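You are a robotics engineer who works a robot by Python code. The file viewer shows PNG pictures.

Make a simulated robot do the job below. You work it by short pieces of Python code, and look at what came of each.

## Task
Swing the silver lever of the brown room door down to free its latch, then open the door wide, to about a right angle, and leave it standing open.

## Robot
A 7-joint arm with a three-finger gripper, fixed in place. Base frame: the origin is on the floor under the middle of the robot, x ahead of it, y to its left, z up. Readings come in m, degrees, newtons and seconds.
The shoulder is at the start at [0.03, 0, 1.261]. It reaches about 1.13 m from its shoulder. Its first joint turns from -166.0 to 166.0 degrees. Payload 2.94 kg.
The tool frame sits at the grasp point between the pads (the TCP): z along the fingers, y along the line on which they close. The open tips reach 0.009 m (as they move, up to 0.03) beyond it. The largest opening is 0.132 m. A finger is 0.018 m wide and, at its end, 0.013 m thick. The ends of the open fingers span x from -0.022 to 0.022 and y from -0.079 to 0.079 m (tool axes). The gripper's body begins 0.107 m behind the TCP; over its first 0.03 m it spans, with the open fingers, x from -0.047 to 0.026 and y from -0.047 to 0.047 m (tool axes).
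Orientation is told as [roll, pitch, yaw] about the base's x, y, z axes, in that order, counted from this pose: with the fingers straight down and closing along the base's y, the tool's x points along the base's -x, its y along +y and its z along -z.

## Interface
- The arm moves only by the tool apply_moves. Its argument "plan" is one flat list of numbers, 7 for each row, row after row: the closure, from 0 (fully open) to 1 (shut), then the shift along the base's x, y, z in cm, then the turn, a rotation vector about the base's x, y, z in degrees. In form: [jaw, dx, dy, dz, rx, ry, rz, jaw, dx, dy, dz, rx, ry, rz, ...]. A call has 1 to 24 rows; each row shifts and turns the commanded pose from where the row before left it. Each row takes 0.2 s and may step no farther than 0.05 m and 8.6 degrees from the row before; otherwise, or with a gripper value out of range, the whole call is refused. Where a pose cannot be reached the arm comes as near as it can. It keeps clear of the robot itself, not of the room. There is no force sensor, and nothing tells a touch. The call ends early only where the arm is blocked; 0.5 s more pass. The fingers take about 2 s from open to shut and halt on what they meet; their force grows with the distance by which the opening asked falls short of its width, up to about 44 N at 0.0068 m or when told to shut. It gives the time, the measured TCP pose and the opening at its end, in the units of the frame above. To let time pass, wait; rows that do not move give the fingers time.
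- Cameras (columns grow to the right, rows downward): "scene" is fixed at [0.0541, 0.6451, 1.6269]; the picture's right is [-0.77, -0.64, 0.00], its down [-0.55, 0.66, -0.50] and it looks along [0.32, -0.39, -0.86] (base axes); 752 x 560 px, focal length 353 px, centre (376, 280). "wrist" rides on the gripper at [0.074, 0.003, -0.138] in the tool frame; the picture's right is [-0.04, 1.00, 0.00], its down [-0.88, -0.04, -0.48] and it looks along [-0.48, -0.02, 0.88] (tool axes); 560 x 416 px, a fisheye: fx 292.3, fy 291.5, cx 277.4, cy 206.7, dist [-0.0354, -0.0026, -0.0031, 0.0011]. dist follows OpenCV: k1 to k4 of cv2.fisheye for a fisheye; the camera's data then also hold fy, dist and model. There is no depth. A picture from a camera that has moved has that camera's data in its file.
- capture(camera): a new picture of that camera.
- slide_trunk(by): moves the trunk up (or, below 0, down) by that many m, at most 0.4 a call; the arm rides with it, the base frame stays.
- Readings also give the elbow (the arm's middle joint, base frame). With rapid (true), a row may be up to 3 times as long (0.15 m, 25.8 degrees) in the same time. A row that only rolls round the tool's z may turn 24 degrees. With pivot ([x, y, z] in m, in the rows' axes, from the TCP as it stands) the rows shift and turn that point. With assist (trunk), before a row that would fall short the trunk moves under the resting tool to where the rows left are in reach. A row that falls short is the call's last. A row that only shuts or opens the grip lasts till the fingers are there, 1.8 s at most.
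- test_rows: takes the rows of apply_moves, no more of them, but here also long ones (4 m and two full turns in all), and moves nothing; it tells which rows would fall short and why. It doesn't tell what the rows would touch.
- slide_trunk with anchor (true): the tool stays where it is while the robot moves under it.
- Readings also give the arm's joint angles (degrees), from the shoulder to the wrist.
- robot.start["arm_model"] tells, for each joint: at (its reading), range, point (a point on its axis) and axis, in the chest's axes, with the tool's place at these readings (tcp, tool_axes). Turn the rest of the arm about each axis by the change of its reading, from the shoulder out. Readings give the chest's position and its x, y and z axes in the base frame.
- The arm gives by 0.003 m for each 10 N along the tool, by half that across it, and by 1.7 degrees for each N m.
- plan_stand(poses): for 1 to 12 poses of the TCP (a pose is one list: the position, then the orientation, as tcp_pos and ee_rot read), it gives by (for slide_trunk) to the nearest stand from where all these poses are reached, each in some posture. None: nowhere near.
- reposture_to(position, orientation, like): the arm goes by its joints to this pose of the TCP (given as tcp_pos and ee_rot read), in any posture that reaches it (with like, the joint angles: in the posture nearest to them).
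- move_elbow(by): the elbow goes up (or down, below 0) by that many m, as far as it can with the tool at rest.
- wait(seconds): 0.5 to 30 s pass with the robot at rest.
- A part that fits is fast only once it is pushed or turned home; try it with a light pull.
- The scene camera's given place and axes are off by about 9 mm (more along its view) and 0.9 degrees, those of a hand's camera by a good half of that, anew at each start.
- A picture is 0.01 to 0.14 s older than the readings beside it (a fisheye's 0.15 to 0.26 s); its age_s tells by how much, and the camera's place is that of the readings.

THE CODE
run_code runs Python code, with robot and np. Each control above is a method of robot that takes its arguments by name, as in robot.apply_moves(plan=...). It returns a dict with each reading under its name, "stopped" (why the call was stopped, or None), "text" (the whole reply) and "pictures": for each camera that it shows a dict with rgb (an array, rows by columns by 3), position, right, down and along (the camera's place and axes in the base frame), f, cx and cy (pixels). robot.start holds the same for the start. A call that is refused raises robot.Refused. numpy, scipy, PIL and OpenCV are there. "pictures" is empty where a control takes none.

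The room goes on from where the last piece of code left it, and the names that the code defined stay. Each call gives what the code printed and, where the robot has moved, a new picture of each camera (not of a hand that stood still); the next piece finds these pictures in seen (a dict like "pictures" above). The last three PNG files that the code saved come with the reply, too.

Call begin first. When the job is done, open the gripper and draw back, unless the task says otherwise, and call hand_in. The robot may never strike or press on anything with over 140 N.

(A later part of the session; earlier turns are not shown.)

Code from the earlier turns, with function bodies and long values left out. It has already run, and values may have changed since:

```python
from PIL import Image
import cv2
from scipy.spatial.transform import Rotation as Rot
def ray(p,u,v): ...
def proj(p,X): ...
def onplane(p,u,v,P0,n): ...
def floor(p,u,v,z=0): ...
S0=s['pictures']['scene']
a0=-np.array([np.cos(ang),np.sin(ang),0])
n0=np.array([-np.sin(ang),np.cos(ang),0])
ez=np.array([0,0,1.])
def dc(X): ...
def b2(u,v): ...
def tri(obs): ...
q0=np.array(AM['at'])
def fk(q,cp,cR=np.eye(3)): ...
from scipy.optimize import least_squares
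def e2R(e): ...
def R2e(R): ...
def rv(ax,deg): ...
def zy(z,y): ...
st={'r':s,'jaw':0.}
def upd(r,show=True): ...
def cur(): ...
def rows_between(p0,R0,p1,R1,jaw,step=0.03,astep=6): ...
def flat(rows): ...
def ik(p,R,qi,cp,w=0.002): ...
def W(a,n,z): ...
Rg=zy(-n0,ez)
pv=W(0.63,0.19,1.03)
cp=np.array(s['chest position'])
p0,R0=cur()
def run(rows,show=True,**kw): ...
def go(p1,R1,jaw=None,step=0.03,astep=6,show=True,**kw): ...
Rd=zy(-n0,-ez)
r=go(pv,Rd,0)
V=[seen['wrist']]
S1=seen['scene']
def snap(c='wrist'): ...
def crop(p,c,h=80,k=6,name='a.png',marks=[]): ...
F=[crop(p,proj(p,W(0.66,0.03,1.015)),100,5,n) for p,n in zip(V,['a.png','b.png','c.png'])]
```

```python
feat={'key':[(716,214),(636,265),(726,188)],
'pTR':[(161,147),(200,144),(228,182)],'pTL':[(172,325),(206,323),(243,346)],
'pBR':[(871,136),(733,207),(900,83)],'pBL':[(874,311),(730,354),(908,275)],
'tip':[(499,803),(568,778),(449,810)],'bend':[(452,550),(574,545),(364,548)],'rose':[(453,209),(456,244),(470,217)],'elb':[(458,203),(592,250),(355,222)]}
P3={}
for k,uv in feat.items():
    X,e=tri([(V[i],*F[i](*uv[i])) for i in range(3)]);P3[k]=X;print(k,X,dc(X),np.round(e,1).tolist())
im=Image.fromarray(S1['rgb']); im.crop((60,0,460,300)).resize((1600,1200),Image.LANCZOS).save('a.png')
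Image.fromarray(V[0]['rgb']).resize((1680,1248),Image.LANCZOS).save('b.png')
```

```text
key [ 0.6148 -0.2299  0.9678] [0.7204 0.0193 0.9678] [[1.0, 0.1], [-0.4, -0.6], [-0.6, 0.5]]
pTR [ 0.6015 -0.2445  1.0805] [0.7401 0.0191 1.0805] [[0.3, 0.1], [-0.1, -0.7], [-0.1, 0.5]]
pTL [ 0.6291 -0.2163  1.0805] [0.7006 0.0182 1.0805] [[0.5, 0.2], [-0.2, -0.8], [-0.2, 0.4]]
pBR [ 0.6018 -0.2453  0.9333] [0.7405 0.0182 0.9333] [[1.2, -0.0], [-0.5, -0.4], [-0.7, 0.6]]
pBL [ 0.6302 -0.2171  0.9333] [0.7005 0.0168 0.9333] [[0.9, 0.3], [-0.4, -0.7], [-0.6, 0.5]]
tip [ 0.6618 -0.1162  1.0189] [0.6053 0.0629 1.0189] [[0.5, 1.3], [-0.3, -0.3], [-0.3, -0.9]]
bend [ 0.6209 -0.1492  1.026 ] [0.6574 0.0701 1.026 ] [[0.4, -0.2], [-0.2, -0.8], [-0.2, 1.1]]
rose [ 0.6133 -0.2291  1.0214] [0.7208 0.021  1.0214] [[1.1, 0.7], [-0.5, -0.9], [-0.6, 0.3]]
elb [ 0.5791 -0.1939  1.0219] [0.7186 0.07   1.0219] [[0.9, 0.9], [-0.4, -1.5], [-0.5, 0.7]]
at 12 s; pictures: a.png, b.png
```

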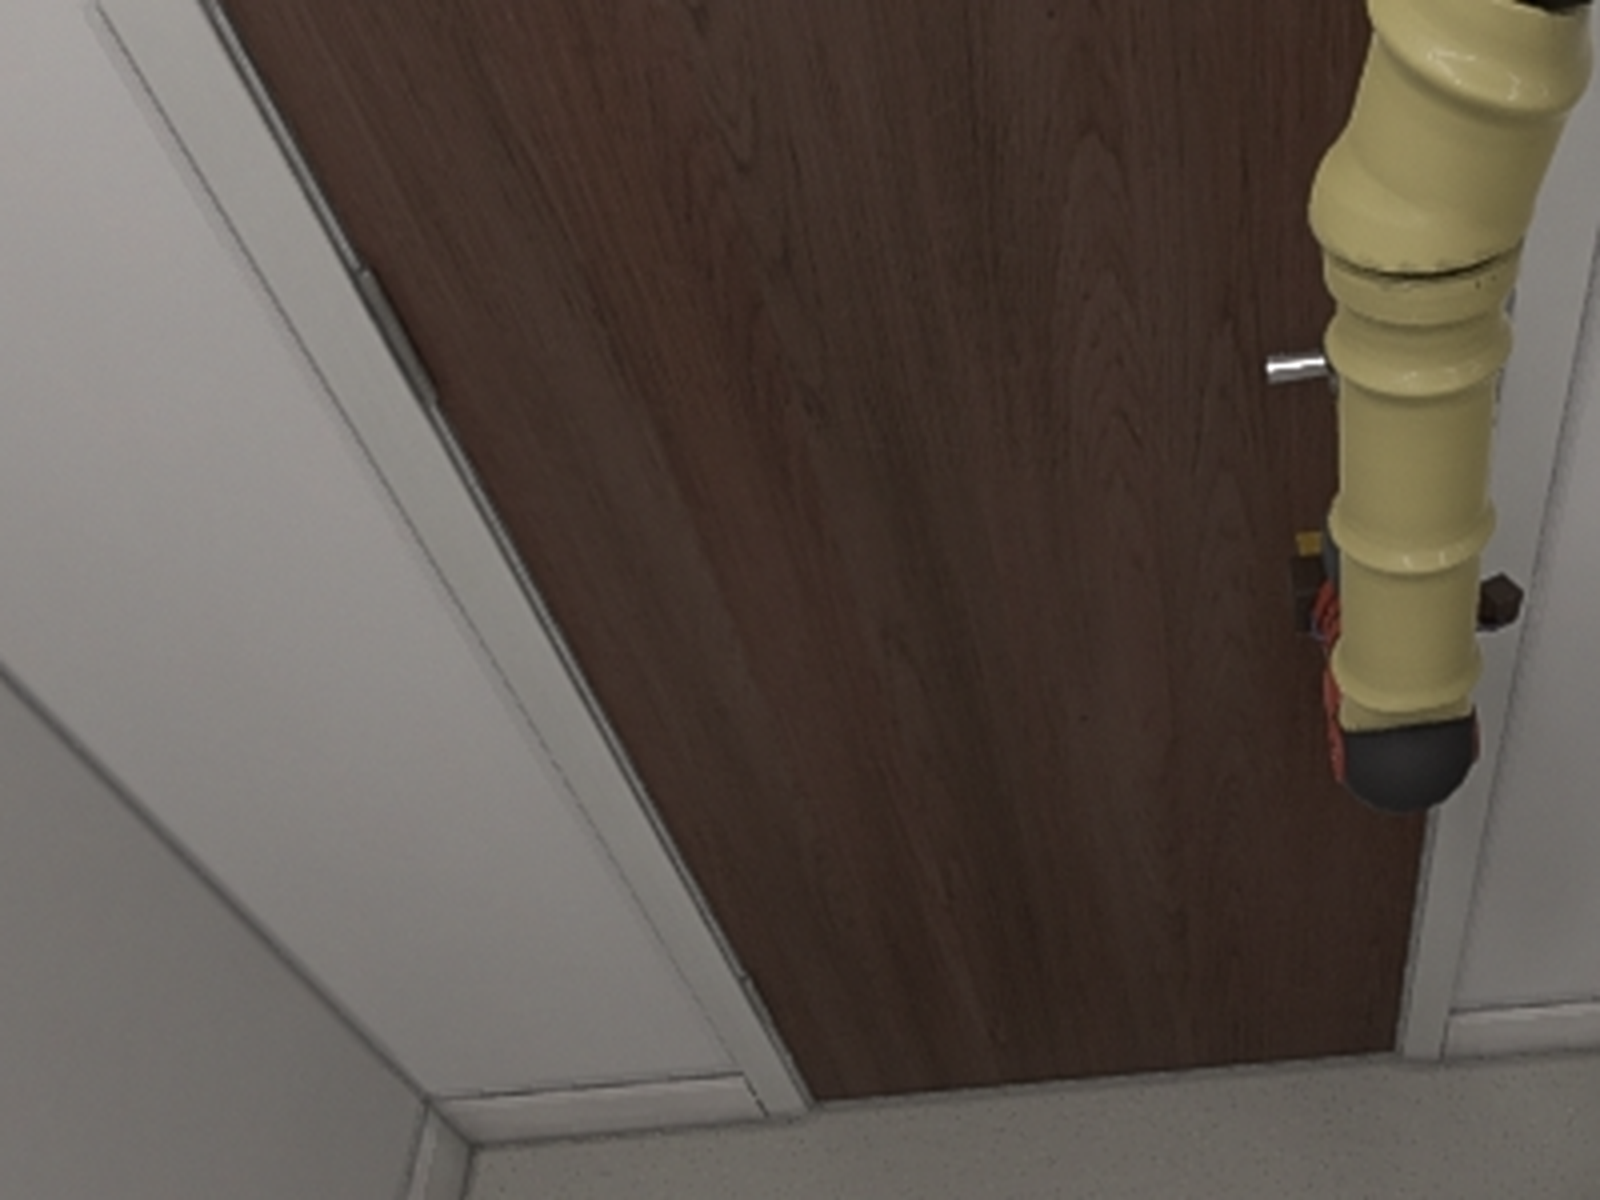

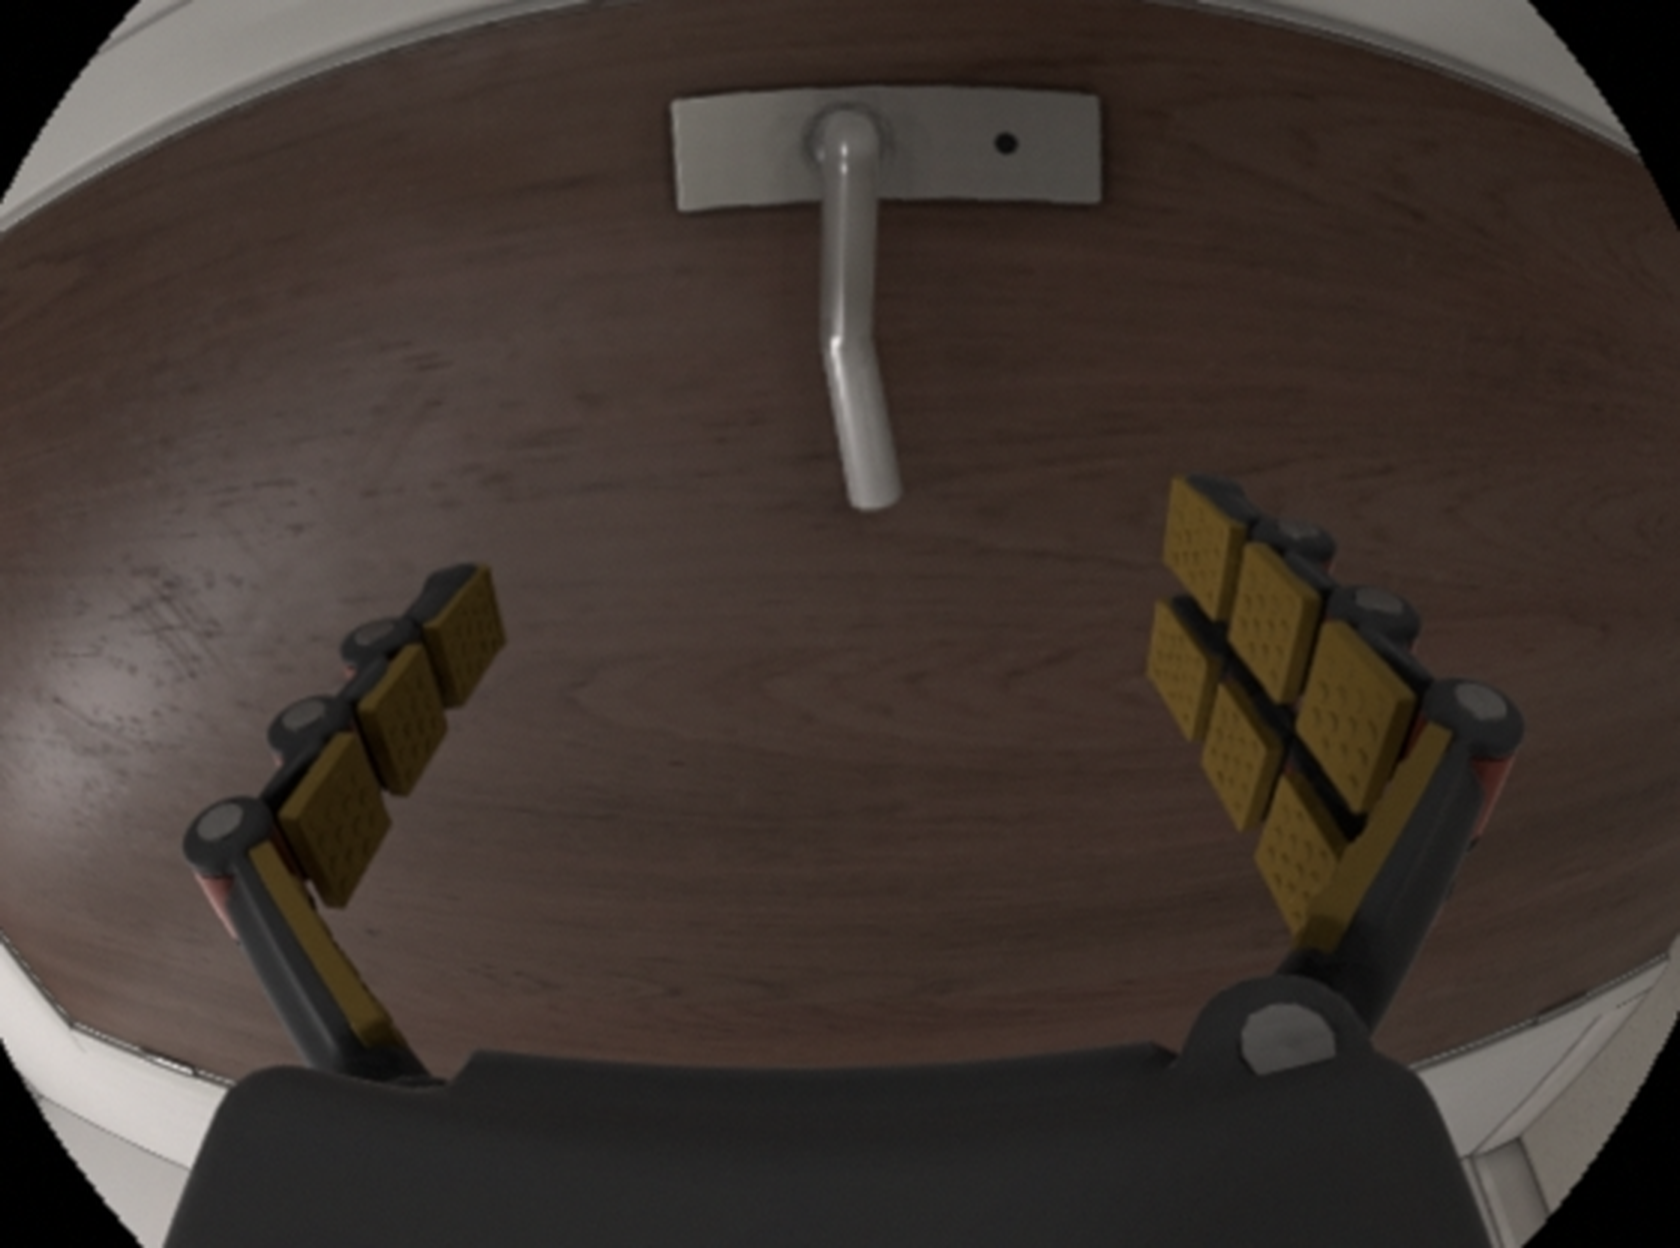

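```python
VH=[]
Rh=rv(ez,20)@Rd
poses=[(W(0.40,0.19,0.90),Rh),(W(0.16,0.2,0.92),Rh),(W(0.16,0.2,1.25),Rh),(W(0.42,0.17,1.2),Rh)]
q=np.array(st['r']['joint angles'])
for p,R in poses:
    q,e=ik(p,R,q,cp);P,_=fk(q,cp);print(q.round(0),round(e,4),dc(P[3]).round(2),dc(P[5]).round(2))
pp,RR=st['cmd'];rows=[]
for p,R in poses:
    rows+=rows_between(pp,RR,p,R,0,0.1,20);pp,RR=p,R
print(robot.test_rows(plan=flat(rows))['text'])
```

```text
[ -28.   55.   46.   71. -129.   85.   84.] 0.0 [0.58 0.47 1.3 ] [0.49 0.44 0.9 ]
[ -35.   80.   21.   42. -117.   71.   57.] 0.0 [0.53 0.51 1.22] [0.25 0.45 0.92]
[ -35.   44.   20.   66. -112.   66.   45.] 0.0 [0.59 0.52 1.48] [0.25 0.45 1.25]
[ -25.   19.   36.  102. -130.   75.   73.] 0.0 [0.69 0.5  1.57] [0.51 0.42 1.2 ]
every row is in reach
at 12 s; pictures: scene, wrist
```

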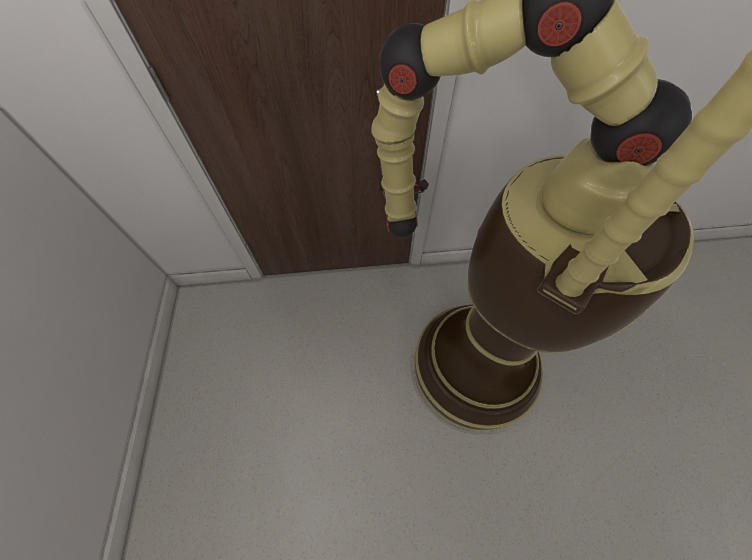

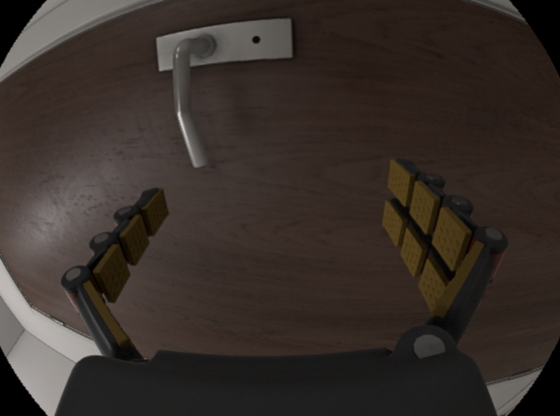

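```python
for p,R in poses:
    go(p,R); VH.append(snap())
def multi(ps,Xs,h=60,k=5,name='a.png'):
    ims=[];fs=[]
    for i,(p,X) in enumerate(zip(ps,Xs)):
        c=proj(p,X);x0=int(round(c[0]))-h;y0=int(round(c[1]))-h
        ims.append(np.array(Image.fromarray(p['rgb']).crop((x0,y0,x0+2*h,y0+2*h)).resize((2*h*k,2*h*k),Image.BICUBIC)))
        fs.append((lambda x0,y0,i:(lambda u,v:(x0+(u-(i%2)*2*h*k)/k-0.5,y0+(v-(i//2)*2*h*k)/k-0.5)))(x0,y0,i))
    if len(ims)%2: ims.append(ims[0]*0)
    Image.fromarray(np.vstack([np.hstack(ims[i:i+2]) for i in range(0,len(ims),2)])).save(name)
    return fs
FH=multi(VH,[W(0,0.02,1.06)]*4)
```

```text
t 13.7 stop None tcp [0.7105, 0.1204, 0.9018] rot [-90.0, 0.2, 66.4] open 0.1321 q [-27.6, 54.1, 47.1, 71.7, -128.6, 85.8, 84.6] chest z 1.2617
t 17.4 stop None tcp [0.8669, 0.303, 0.9207] rot [-89.9, 0.1, 66.7] open 0.1321 q [-34.7, 76.2, 24.5, 42.4, -116.6, 71.5, 57.7] chest z 1.2601
t 20.6 stop None tcp [0.8655, 0.3007, 1.253] rot [-89.7, 0.2, 66.7] open 0.1321 q [-34.6, 39.2, 26.4, 63.9, -111.8, 65.7, 44.4] chest z 1.2617
t 23.4 stop None tcp [0.7124, 0.0915, 1.2027] rot [-89.9, 0.1, 66.9] open 0.1321 q [-24.3, 13.1, 46.0, 96.7, -130.0, 73.9, 71.7] chest z 1.2668
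at 24 s; pictures: scene, wrist, a.png
```

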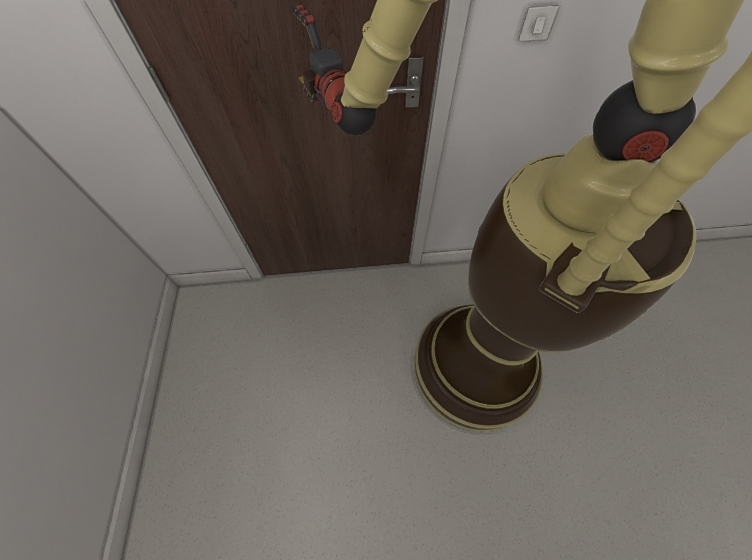

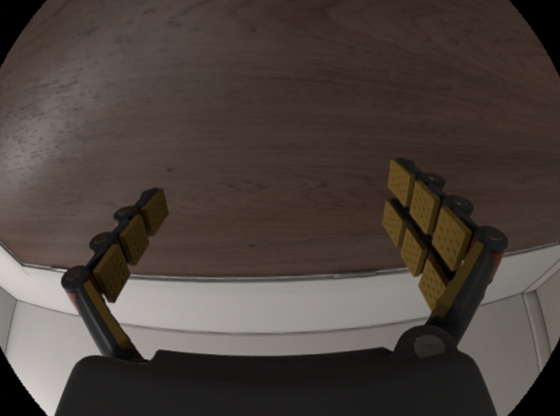

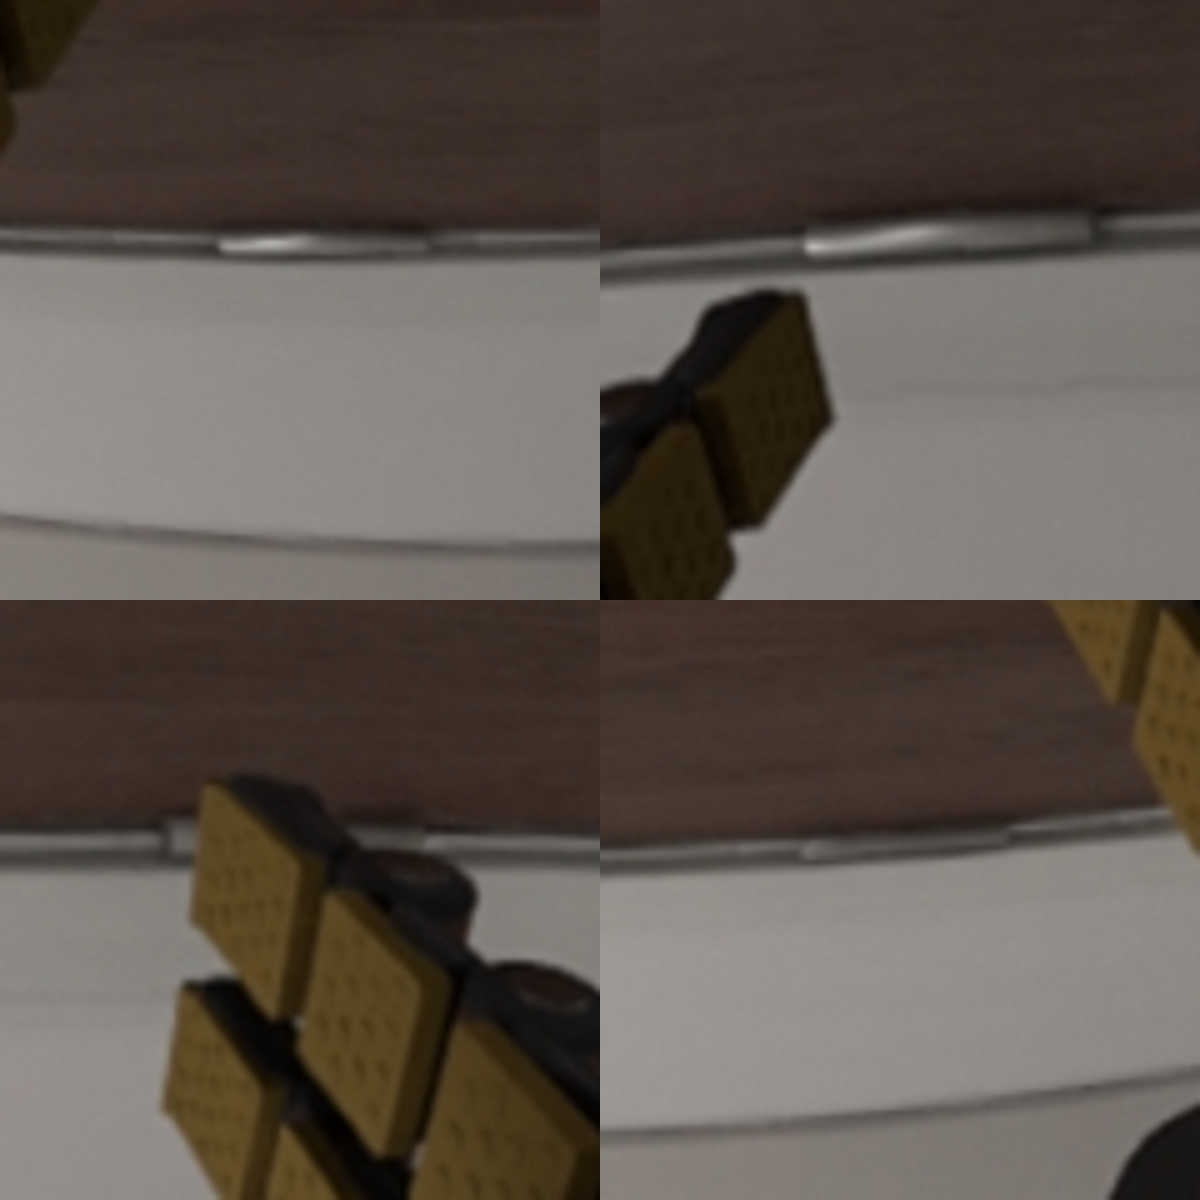

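```python
featH={'hT':[(221,243),(808,242),(165,840),(801,850)],'hB':[(428,242),(1094,226),(422,833),(1010,836)]}
for k,uv in featH.items():
    X,e=tri([(VH[i],*FH[i](*uv[i])) for i in range(4)]);P3[k]=X;print(k,X,dc(X),np.round(e,1).tolist())
print(st['r']['text'])
zt=Rh[:,2]
go(W(0.55,0.2,1.14),rv(a0,-15)@Rd)
def roll(deg,step=15):
    p,R=st['cmd'];n=int(np.ceil(abs(deg)/step))
    r=run([[st['jaw'],0,0,0,*(R[:,2]*deg/n)]]*n)
    st['cmd']=(p,rv(R[:,2],deg)@R);return r
r=roll(-180);print(r['text'])
```

```text
hT [1.1277 0.2765 1.098 ] [ 0.0001 -0.0079  1.098 ] [[0.3, 0.1], [-0.4, 0.3], [-0.5, -0.5], [0.3, -0.0]]
hB [1.1253 0.276  1.0069] [ 0.0021 -0.0065  1.0069] [[0.4, 0.4], [-0.8, -0.7], [-0.2, 0.6], [0.2, -0.4]]
clock: 23.4
tcp_pos: [0.7124, 0.0915, 1.2027]
ee_rot: [-89.9, 0.1, 66.9]
opening: 0.1321
joint angles: [-24.3, 13.1, 46.0, 96.7, -130.0, 73.9, 71.7]
elbow: [0.2717, 0.1095, 1.5634]
joints allow a turn about the tool's z of: [100.0, -240.0]
trunk travel left (down, up): [-0.325, 0.215]
chest position: [0.0053, 0.0017, 1.2668]
chest axes: [[1.0, 0.0001, -0.0042], [-0.0001, 1.0, -0.002], [0.0042, 0.002, 1.0]]
t 25.4 stop None tcp [0.5986, 0.0166, 1.1426] rot [-75.0, 0.2, 46.7] open 0.1321 q [-27.0, 7.2, 46.3, 105.2, -103.0, 68.9, 68.5] chest z 1.2613
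t 28.5 stop None tcp [0.5985, 0.0168, 1.1416] rot [75.1, -0.1, -133.2] open 0.1321 q [-27.2, 21.2, 23.6, 119.2, -105.0, 70.4, -105.7] chest z 1.2612
clock: 28.5
tcp_pos: [0.5985, 0.0168, 1.1416]
ee_rot: [75.1, -0.1, -133.2]
opening: 0.1321
joint angles: [-27.2, 21.2, 23.6, 119.2, -105.0, 70.4, -105.7]
elbow: [0.2693, 0.1221, 1.599]
joints allow a turn about the tool's z of: [290.0, -60.0]
trunk travel left (down, up): [-0.325, 0.215]
chest position: [0.0047, 0.0023, 1.2612]
chest axes: [[1.0, 0.0, -0.0041], [0.0, 1.0, -0.0024], [0.0041, 0.0024, 1.0]]
at 28 s; pictures: scene, wrist
```

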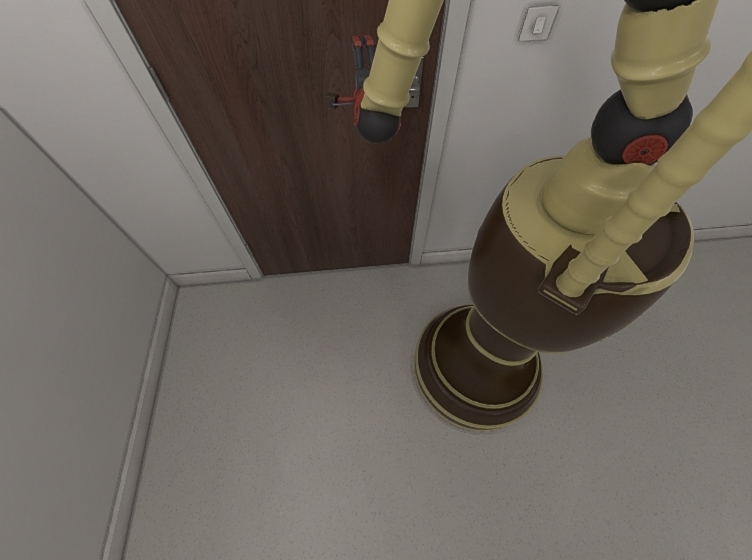

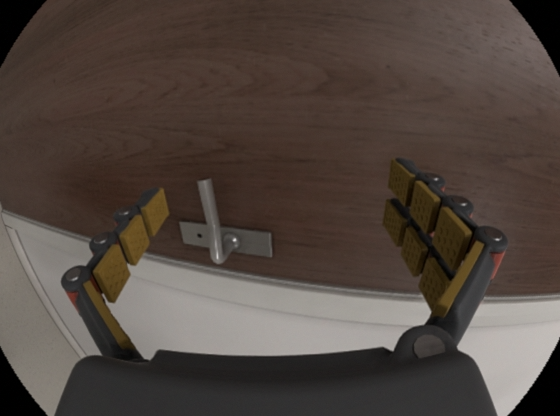

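```python
V2=[snap()]
Ru=zy(-n0,ez)
go(W(0.66,0.17,0.93),rv(a0,8)@Ru);V2.append(snap())
go(W(0.68,0.16,1.03),rv(ez,25)@Ru);V2.append(snap())
F2=[crop(p,proj(p,W(0.68,0.03,1.015)),80,6,n) for p,n in zip(V2,['a.png','b.png','c.png'])]
```

```text
t 31.0 stop None tcp [0.5425, -0.0824, 0.9317] rot [97.9, 0.1, -132.9] open 0.1321 q [-17.2, 57.5, 41.8, 96.6, -116.7, 105.7, -75.4] chest z 1.2622
t 33.3 stop None tcp [0.5384, -0.1026, 1.0326] rot [89.9, -0.2, -108.8] open 0.1321 q [4.0, 42.4, 41.4, 119.7, -163.9, 112.9, -83.8] chest z 1.2815
a.png origin 144 144 k 6
b.png origin 259 72 k 6
c.png origin 182 119 k 6
at 34 s; pictures: scene, wrist, a.png, b.png, c.png
```

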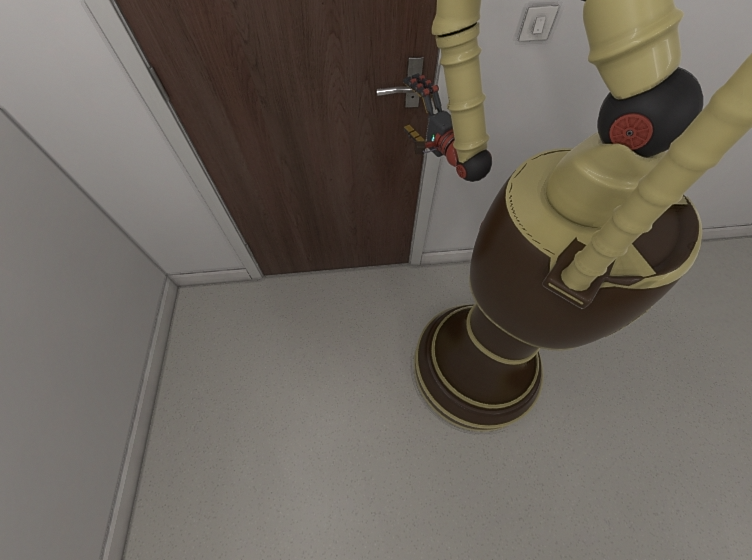

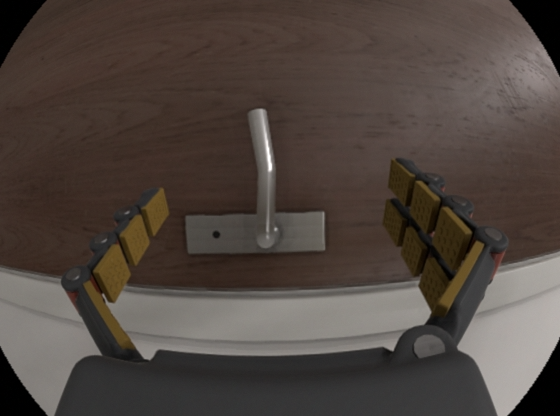

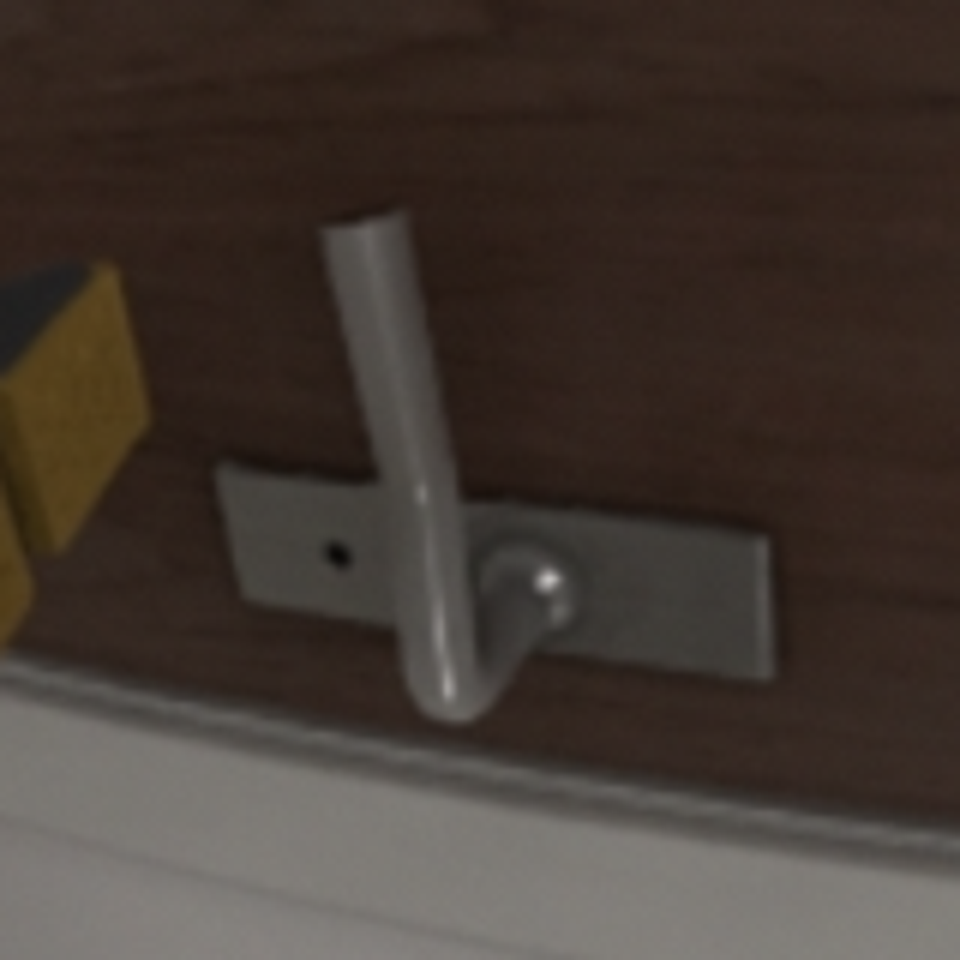

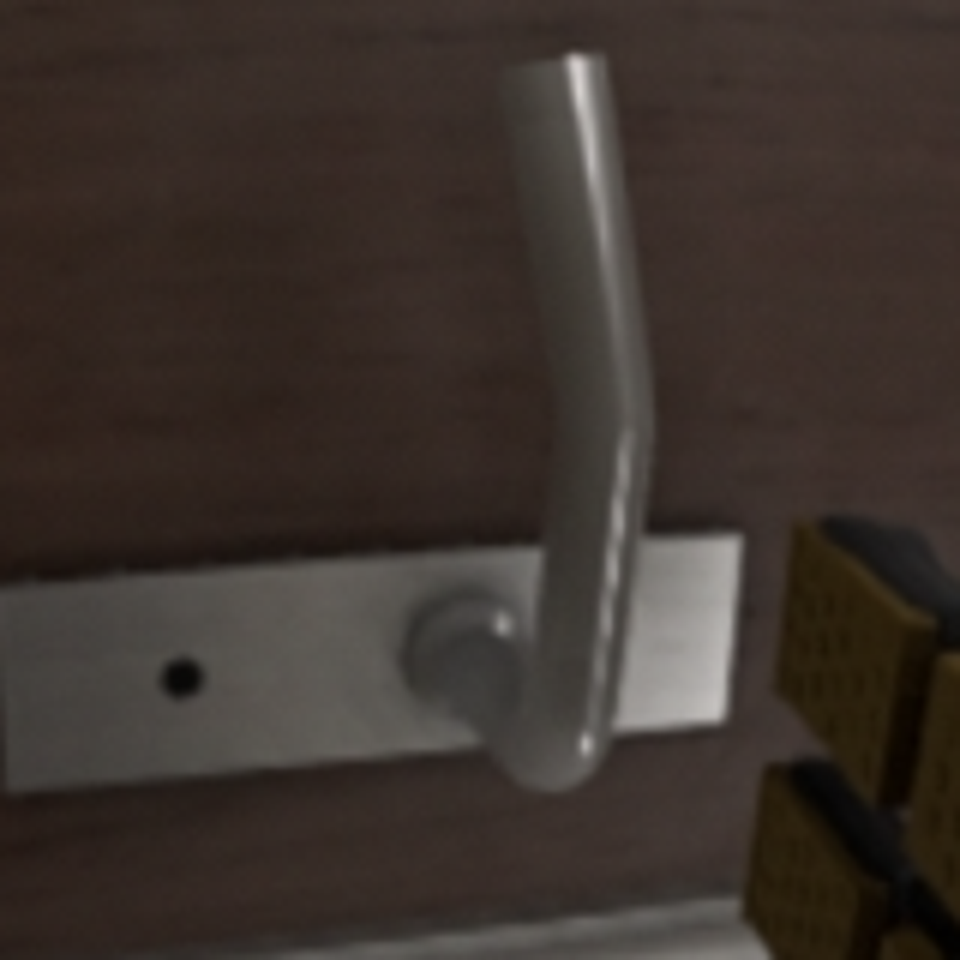

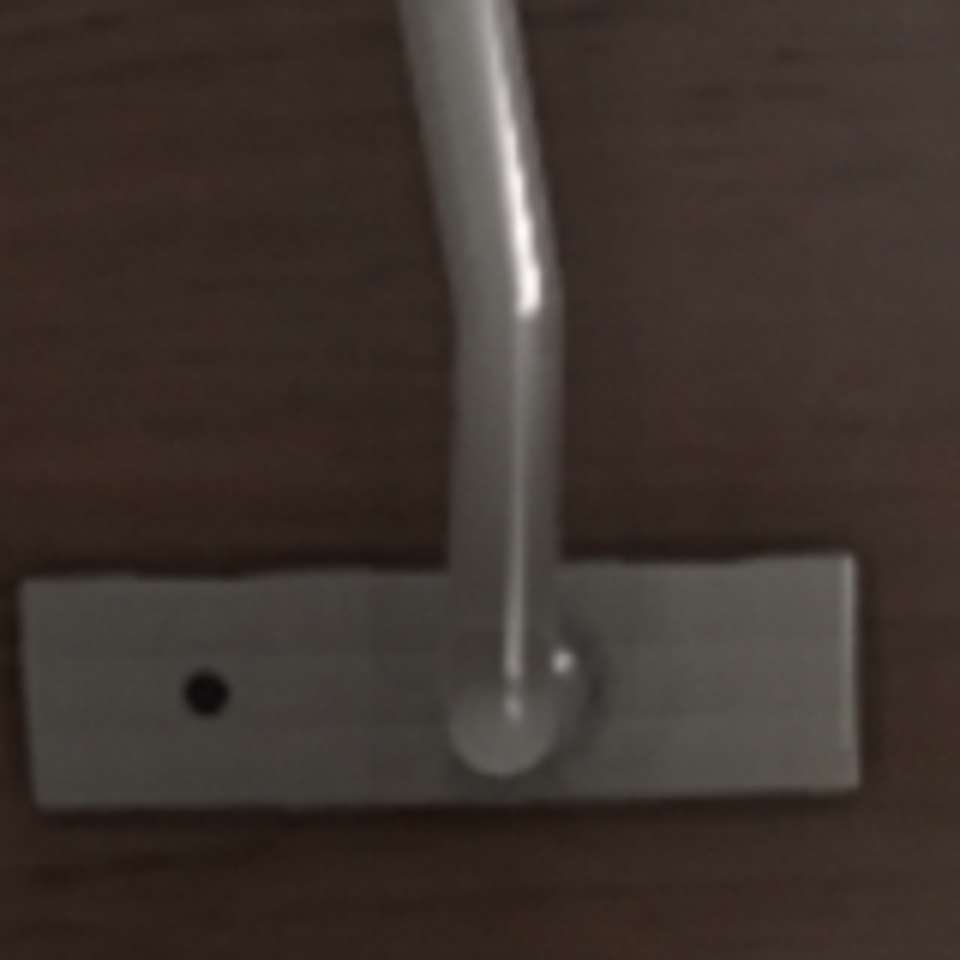

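```python
feat2={'key':[(338,554),(182,679),(206,693)],'pTR':[(768,679),(724,720),(856,786)],'pTL':[(764,538),(741,535),(850,556)],
'pBR':[(243,597),(8,791),(37,807)],'pBL':[(218,467),None,(22,581)],'tip':[(366,224),(554,68),None],'bend':[(421,490),(603,415),(508,305)],'elb':[(447,682),(554,735),(502,722)],'rose':[(526,596),(470,656),(520,680)]}
obs=[]
for k,uv in feat.items():
    for i in range(3): obs.append((k,V[i],F[i](*uv[i])))
for k,uv in feat2.items():
    for i in range(3):
        if uv[i]: obs.append((k,V2[i],F2[i](*uv[i])))
for k,uv in featH.items():
    for i in range(4): obs.append((k,VH[i],FH[i](*uv[i])))
names=list(P3)
def corr(p,c):
    M=np.array([p['right'],p['down'],p['along']]).T
    M2=M@Rot.from_rotvec(c[3:]).as_matrix()
    d=dict(p);d['position']=p['position']+M@c[:3];d['right'],d['down'],d['along']=M2.T
    return d
def res(x):
    c=x[:6];X=x[6:].reshape(-1,3);r=[c[:3]/0.004,c[3:]/0.008]
    for k,p,uv in obs:
        r.append((proj(corr(p,c),X[names.index(k)])-uv)/(1.2 if k in('bend','elb','rose','tip') else 0.6))
    return np.concatenate(r)
sol=least_squares(res,np.r_[np.zeros(6),np.concatenate([P3[k] for k in names])])
CC=sol.x[:6];print(CC[:3],np.degrees(CC[3:]),np.sqrt(np.mean(sol.fun**2)))
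Q3=dict(zip(names,sol.x[6:].reshape(-1,3)))
for k in names: print(k,Q3[k],dc(Q3[k]))
```

```text
[ 0.0012  0.0026 -0.0078] [-0.3577  0.2394 -0.2121] 0.7748735305869656
key [ 0.6122 -0.2277  0.9652] [0.7205 0.0227 0.9652]
pTR [ 0.5988 -0.2419  1.0798] [0.74   0.0227 1.0798]
pTL [ 0.6276 -0.2135  1.0798] [0.6997 0.0212 1.0798]
pBR [ 0.5987 -0.2432  0.9307] [0.7411 0.0219 0.9307]
pBL [ 0.628  -0.2147  0.9305] [0.7002 0.0201 0.9305]
tip [ 0.6595 -0.1119  1.0167] [0.6038 0.0675 1.0167]
bend [ 0.6172 -0.1455  1.024 ] [0.6571 0.0753 1.024 ]
rose [ 0.6104 -0.2256  1.0203] [0.7202 0.0254 1.0203]
elb [ 0.5787 -0.1923  1.0204] [0.7176 0.0714 1.0204]
hT [1.119  0.2817 1.0944] [0.0023 0.002  1.0944]
hB [1.1164 0.2808 1.0034] [0.0047 0.0033 1.0034]
at 34 s; pictures: none, as the robot has not moved
```

```python
H=np.array([1.118,0.281,0]);ang=np.radians(45.4)
a0=-np.array([np.cos(ang),np.sin(ang),0]); n0=np.array([-np.sin(ang),np.cos(ang),0])
for k in names: print(k,dc(Q3[k]))
SP=Q3['rose'].copy()
DW=0.785; NF=-0.004; NB=-0.046
def doorT(th):
    R=rv(ez,-th) if th else np.eye(3); return lambda p:H+R@(p-H),R
def hand(th,lam,pg,Rg):
    # lever down by lam about spindle, door open by th
    Rl=rv(n0,lam)
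    f,R=doorT(th)
    return f(SP+Rl@(pg-SP)),R@Rl@Rg
print('tip after 40',dc(hand(0,40,Q3['tip'],np.eye(3))[0]))
def boxd(P,th,lo,hi):
    R=rv(ez,th);d=(P-H)@R.T;c=np.c_[d@a0,d@n0,d[:,2]]
    return np.linalg.norm(np.maximum(0,np.maximum(lo-c,c-hi)),axis=1)
def armpts(q,cp):
    P,R=fk(q,cp);pts=[];rad=[]
    for i,j,r in[(1,2,.075),(2,3,.068),(3,4,.062),(4,5,.05)]:
        for t in np.linspace(0,1,8): pts.append(P[i]+t*(P[j]-P[i]));rad.append(r)
    for z in np.linspace(-.268,-.13,5): pts.append(P[-1]+z*R[:,2]);rad.append(.055)
    pts.append(P[-1]+R@[.08,0,-.145]);rad.append(.028)
    return np.array(pts),np.array(rad)
def clear(q,cp,th):
    p,r=armpts(q,cp)
    return (boxd(p,th,np.array([0,NB,0]),np.array([DW,NF,2.05]))-r).min()
qc=np.array(st['r']['joint angles'])
```

```text
key [0.7173 0.003  0.9652]
pTR [0.7369 0.0025 1.0798]
pTL [0.6965 0.002  1.0798]
pBR [0.7379 0.0016 0.9307]
pBL [0.697  0.0008 0.9305]
tip [0.6017 0.0505 1.0167]
bend [0.6553 0.0571 1.024 ]
rose [0.7171 0.0057 1.0203]
elb [0.7157 0.0517 1.0204]
hT [-0.0012 -0.0002  1.0944]
hB [0.0013 0.001  1.0034]
tip after 40 [0.631  0.0505 0.9434]
at 34 s; pictures: none, as the robot has not moved
```

```python
pg=W(0.637,0.054,1.0215)
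Ru=zy(-n0,ez)
for cz in [1.26,1.12]:
  for off in [0,15,25]:
    Rg=rv(n0,6)@rv(ez,off)@Ru
    c=np.array([0.005,0.002,cz]);q=np.array([-17.2,45,45,96.6,-116.7,105.7,-75.4])
    print('cz',cz,'off',off)
    for th,lam in [(0,0),(0,20),(0,42),(5,42),(5,20),(5,0),(15,0),(25,0),(35,0),(45,0),(50,0),(55,0)]:
        p,R=hand(th,lam,pg,Rg);q,e=ik(p,R,q,c);P,_=fk(q,c)
        if lam!=20: print('  ',th,lam,q.round(0),round(e,3),'clr',round(clear(q,c,th),3),'wr',round(np.hypot(*P[5][:2]),2))
```

```text
cz 1.26 off 0
   0 0 [  -8.   40.   39.  101. -127.   90.  -96.] 0.0 clr 0.133 wr 0.44
   0 42 [  -6.   49.   37.  100. -129.   94. -134.] 0.0 clr 0.133 wr 0.43
   5 42 [ -15.   49.   37.  100. -115.   93. -133.] 0.0 clr 0.133 wr 0.42
   5 0 [ -17.   40.   40.  101. -114.   90.  -96.] 0.0 clr 0.133 wr 0.44
   15 0 [ -33.   42.   38.   97.  -88.   90. -100.] 0.0 clr 0.133 wr 0.47
   25 0 [ -44.   47.   33.   87.  -67.   95. -108.] 0.0 clr 0.133 wr 0.55
   35 0 [ -50.   57.   25.   73.  -53.  106. -116.] 0.0 clr 0.086 wr 0.65
   45 0 [ -54.   80.  -10.   73.  -44.  115. -121.] 0.027 clr 0.014 wr 0.74
   50 0 [ -55.   81.  -11.   67.  -41.  115. -122.] 0.069 clr -0.015 wr 0.77
   55 0 [ -56.   82.  -11.   61.  -39.  115. -123.] 0.113 clr -0.035 wr 0.8
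cz 1.26 off 15
   0 0 [  -0.   37.   41.  107. -150.   93.  -94.] 0.0 clr 0.129 wr 0.4
   0 42 [  -1.   41.   37.  108. -146.   84. -134.] 0.0 clr 0.129 wr 0.4
   5 42 [ -11.   41.   38.  110. -131.   84. -131.] 0.0 clr 0.129 wr 0.38
   5 0 [ -11.   36.   43.  108. -135.   93.  -91.] 0.0 clr 0.129 wr 0.38
   15 0 [ -32.   37.   42.  105. -104.   90.  -92.] 0.0 clr 0.129 wr 0.4
   25 0 [ -46.   42.   36.   96.  -79.   90. -101.] 0.0 clr 0.129 wr 0.48
   35 0 [ -54.   51.   29.   82.  -62.   98. -113.] 0.0 clr 0.106 wr 0.59
   45 0 [ -57.   66.   18.   61.  -53.  112. -123.] 0.0 clr 0.038 wr 0.72
   50 0 [ -58.   83.  -10.   66.  -50.  115. -127.] 0.021 clr 0.01 wr 0.77
   55 0 [ -59.   84.  -11.   59.  -49.  115. -129.] 0.064 clr -0.006 wr 0.79
cz 1.26 off 25
   0 0 [   5.   59.    4.  131. -164.  101.  -92.] 0.007 clr 0.124 wr 0.38
   0 42 [   5.   57.    1.  133. -158.   82. -131.] 0.0 clr 0.121 wr 0.39
   5 42 [  -6.   57.    2.  135. -144.   83. -126.] 0.0 clr 0.121 wr 0.37
   5 0 [  -4.   58.    6.  134. -150.  103.  -87.] 0.0 clr 0.121 wr 0.36
   15 0 [ -29.   58.    6.  133. -116.   95.  -81.] 0.0 clr 0.121 wr 0.36
   25 0 [-47.  60.   1. 125. -88.  87. -90.] 0.0 clr 0.121 wr 0.43
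   35 0 [ -56.   65.   -4.  109.  -69.   91. -105.] 0.0 clr 0.116 wr 0.55
   45 0 [ -60.   75.  -10.   87.  -58.  103. -119.] 0.0 clr 0.055 wr 0.68
   50 0 [ -61.   83.  -13.   72.  -55.  112. -126.] 0.0 clr 0.027 wr 0.75
   55 0 [ -61.   86.  -11.   58.  -54.  115. -132.] 0.029 clr 0.011 wr 0.79
cz 1.12 off 0
   0 0 [  -8.   23.   33.  113. -127.   84. -105.] 0.0 clr 0.133 wr 0.44
   0 42 [  -6.   31.   33.  113. -129.   88. -141.] 0.0 clr 0.133 wr 0.43
   5 42 [ -15.   30.   33.  114. -115.   89. -141.] 0.0 clr 0.133 wr 0.42
   5 0 [ -17.   22.   34.  113. -113.   86. -106.] 0.0 clr 0.133 wr 0.44
   15 0 [ -33.   25.   32.  109.  -88.   91. -110.] 0.0 clr 0.133 wr 0.47
   25 0 [ -44.   32.   28.   98.  -68.   99. -116.] 0.0 clr 0.133 wr 0.55
   35 0 [ -50.   43.   22.   82.  -55.  111. -122.] 0.0 clr 0.086 wr 0.65
   45 0 [ -54.   64.  -10.   84.  -47.  115. -125.] 0.048 clr 0.015 wr 0.73
   50 0 [ -55.   66.  -11.   78.  -44.  115. -126.] 0.09 clr -0.007 wr 0.76
   55 0 [ -56.   68.  -11.   71.  -42.  115. -127.] 0.132 clr -0.032 wr 0.78
cz 1.12 off 15
   0 0 [  -0.   19.   34.  120. -150.   83. -100.] 0.0 clr 0.129 wr 0.4
   0 42 [  -1.   23.   31.  121. -144.   75. -140.] 0.0 clr 0.129 wr 0.4
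   5 42 [ -11.   22.   31.  123. -129.   77. -140.] 0.0 clr 0.129 wr 0.38
   5 0 [ -11.   18.   36.  121. -134.   85. -100.] 0.0 clr 0.129 wr 0.38
   15 0 [ -32.   19.   34.  119. -103.   87. -103.] 0.0 clr 0.129 wr 0.4
   25 0 [ -46.   26.   30.  108.  -79.   92. -111.] 0.0 clr 0.129 wr 0.48
   35 0 [ -54.   37.   24.   92.  -63.  101. -120.] 0.0 clr 0.106 wr 0.59
   45 0 [ -57.   54.   11.   74.  -55.  115. -128.] 0.0 clr 0.038 wr 0.72
   50 0 [ -59.   67.  -10.   78.  -53.  115. -130.] 0.038 clr 0.017 wr 0.75
   55 0 [ -59.   70.  -11.   70.  -51.  115. -133.] 0.08 clr -0.005 wr 0.78
cz 1.12 off 25
   0 0 [   6.  -30.   95.   85. -164.   59. -104.] 0.001 clr 0.121 wr 0.38
   0 42 [   4.  -22.   84.   90. -149.   47. -150.] 0.0 clr 0.121 wr 0.39
   5 42 [  -6.  -23.   82.   96. -132.   53. -155.] 0.0 clr 0.121 wr 0.37
   5 0 [  -4.  -32.   94.   91. -147.   64. -110.] 0.0 clr 0.121 wr 0.36
   15 0 [ -29.  -28.   91.   91. -113.   77. -120.] 0.0 clr 0.121 wr 0.36
   25 0 [ -47.  -15.   87.   78.  -87.   89. -126.] 0.0 clr 0.121 wr 0.43
   35 0 [ -56.    5.   78.   59.  -72.  101. -131.] 0.0 clr 0.121 wr 0.55
   45 0 [ -60.   29.   62.   41.  -64.  113. -138.] 0.0 clr 0.06 wr 0.68
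   50 0 [ -61.   63.   -3.   74.  -57.  115. -132.] 0.001 clr 0.033 wr 0.75
   55 0 [ -61.   70.  -11.   69.  -57.  115. -136.] 0.042 clr 0.012 wr 0.78
at 34 s; pictures: none, as the robot has not moved
```

```python
pg=W(0.638,0.051,1.0215)
Rg=rv(n0,6)@rv(ez,15)@Ru
go(pg-0.06*Rg[:,2],Rg,0,step=0.015,astep=3)
r=go(pg,Rg,0,step=0.012)
print('err',np.array(r['tcp_pos'])-pg)
p=corr(snap(),CC)
crop(p,(277,207),200,3,'a.png',[Q3['tip'],Q3['bend'],Q3['key'],Q3['pTR'],Q3['pBL'],cur()[0]])
```

```text
t 35.3 stop None tcp [0.5815, -0.1074, 1.0243] rot [88.7, -5.9, -120.1] open 0.1321 q [-4.8, 43.2, 36.6, 114.9, -144.3, 100.9, -87.1] chest z 1.2804
t 37.7 stop None tcp [0.6334, -0.1364, 1.0207] rot [88.6, -5.8, -120.1] open 0.1321 q [0.3, 44.9, 33.5, 110.1, -149.8, 96.2, -91.5] chest z 1.2809
err [-0.0003  0.0011 -0.0008]
a.png origin 77 7 k 3
at 38 s; pictures: scene, wrist, a.png
```

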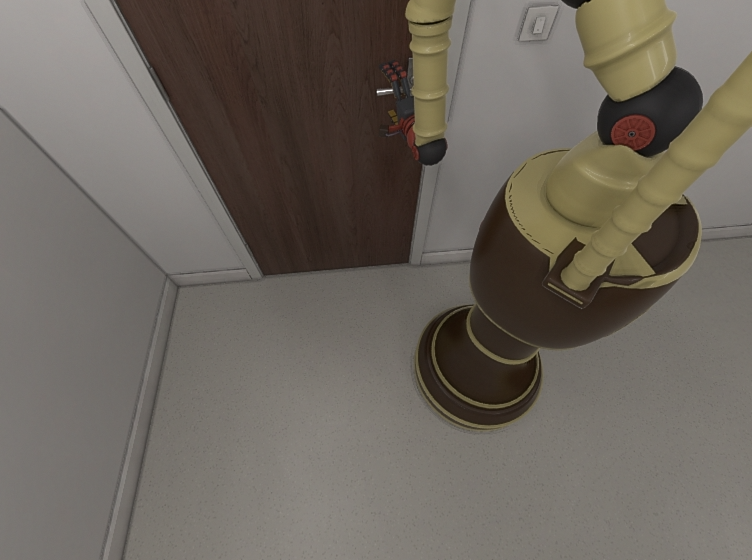

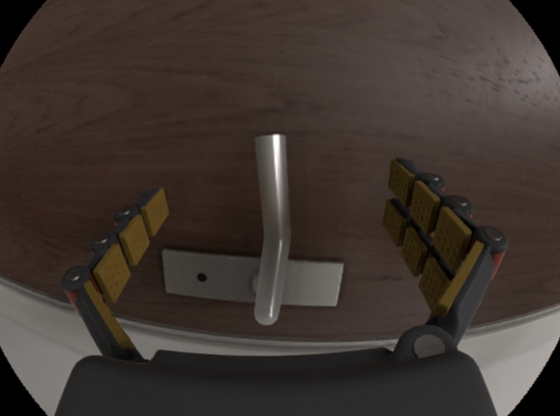

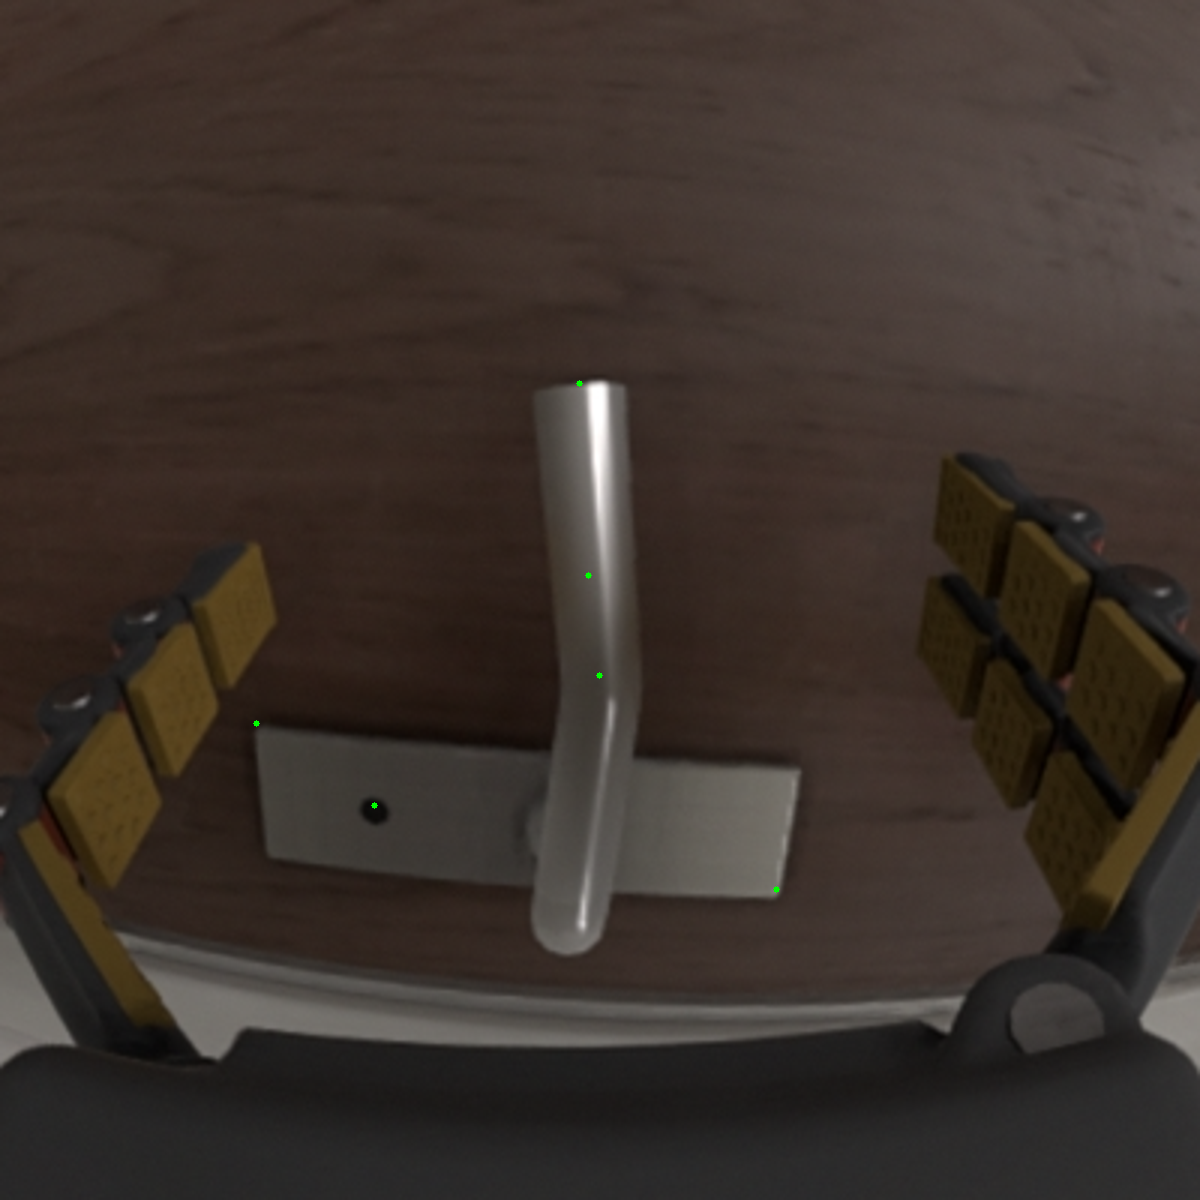

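```python
st['jaw']=1.
r=run([[0.7,0,0,0,0,0,0]])
r=run([[1,0,0,0,0,0,0]]*3)
def err():
    p,R=cur();pc,Rc=st['cmd']
    print('  pos err mm (a,n,z)',(np.array([a0,n0,ez])@(p-pc)*1000).round(1),'rot err (a,n,z)',(np.array([a0,n0,ez])@Rot.from_matrix(R@Rc.T).as_rotvec(degrees=True)).round(1))
err()
```

```text
t 39.9 stop None tcp [0.6325, -0.137, 1.0211] rot [88.6, -6.1, -120.1] open 0.0395 q [0.3, 44.8, 33.4, 110.1, -149.9, 96.0, -91.9] chest z 1.2809
t 41.5 stop None tcp [0.6318, -0.1359, 1.0214] rot [88.2, -7.0, -120.1] open 0.0155 q [0.2, 44.6, 33.3, 110.4, -149.8, 95.7, -92.6] chest z 1.2809
  pos err mm (a,n,z) [ 0.2  2.5 -0.1] rot err (a,n,z) [ 0.1  1.2 -0.6]
at 42 s; pictures: scene, wrist
```

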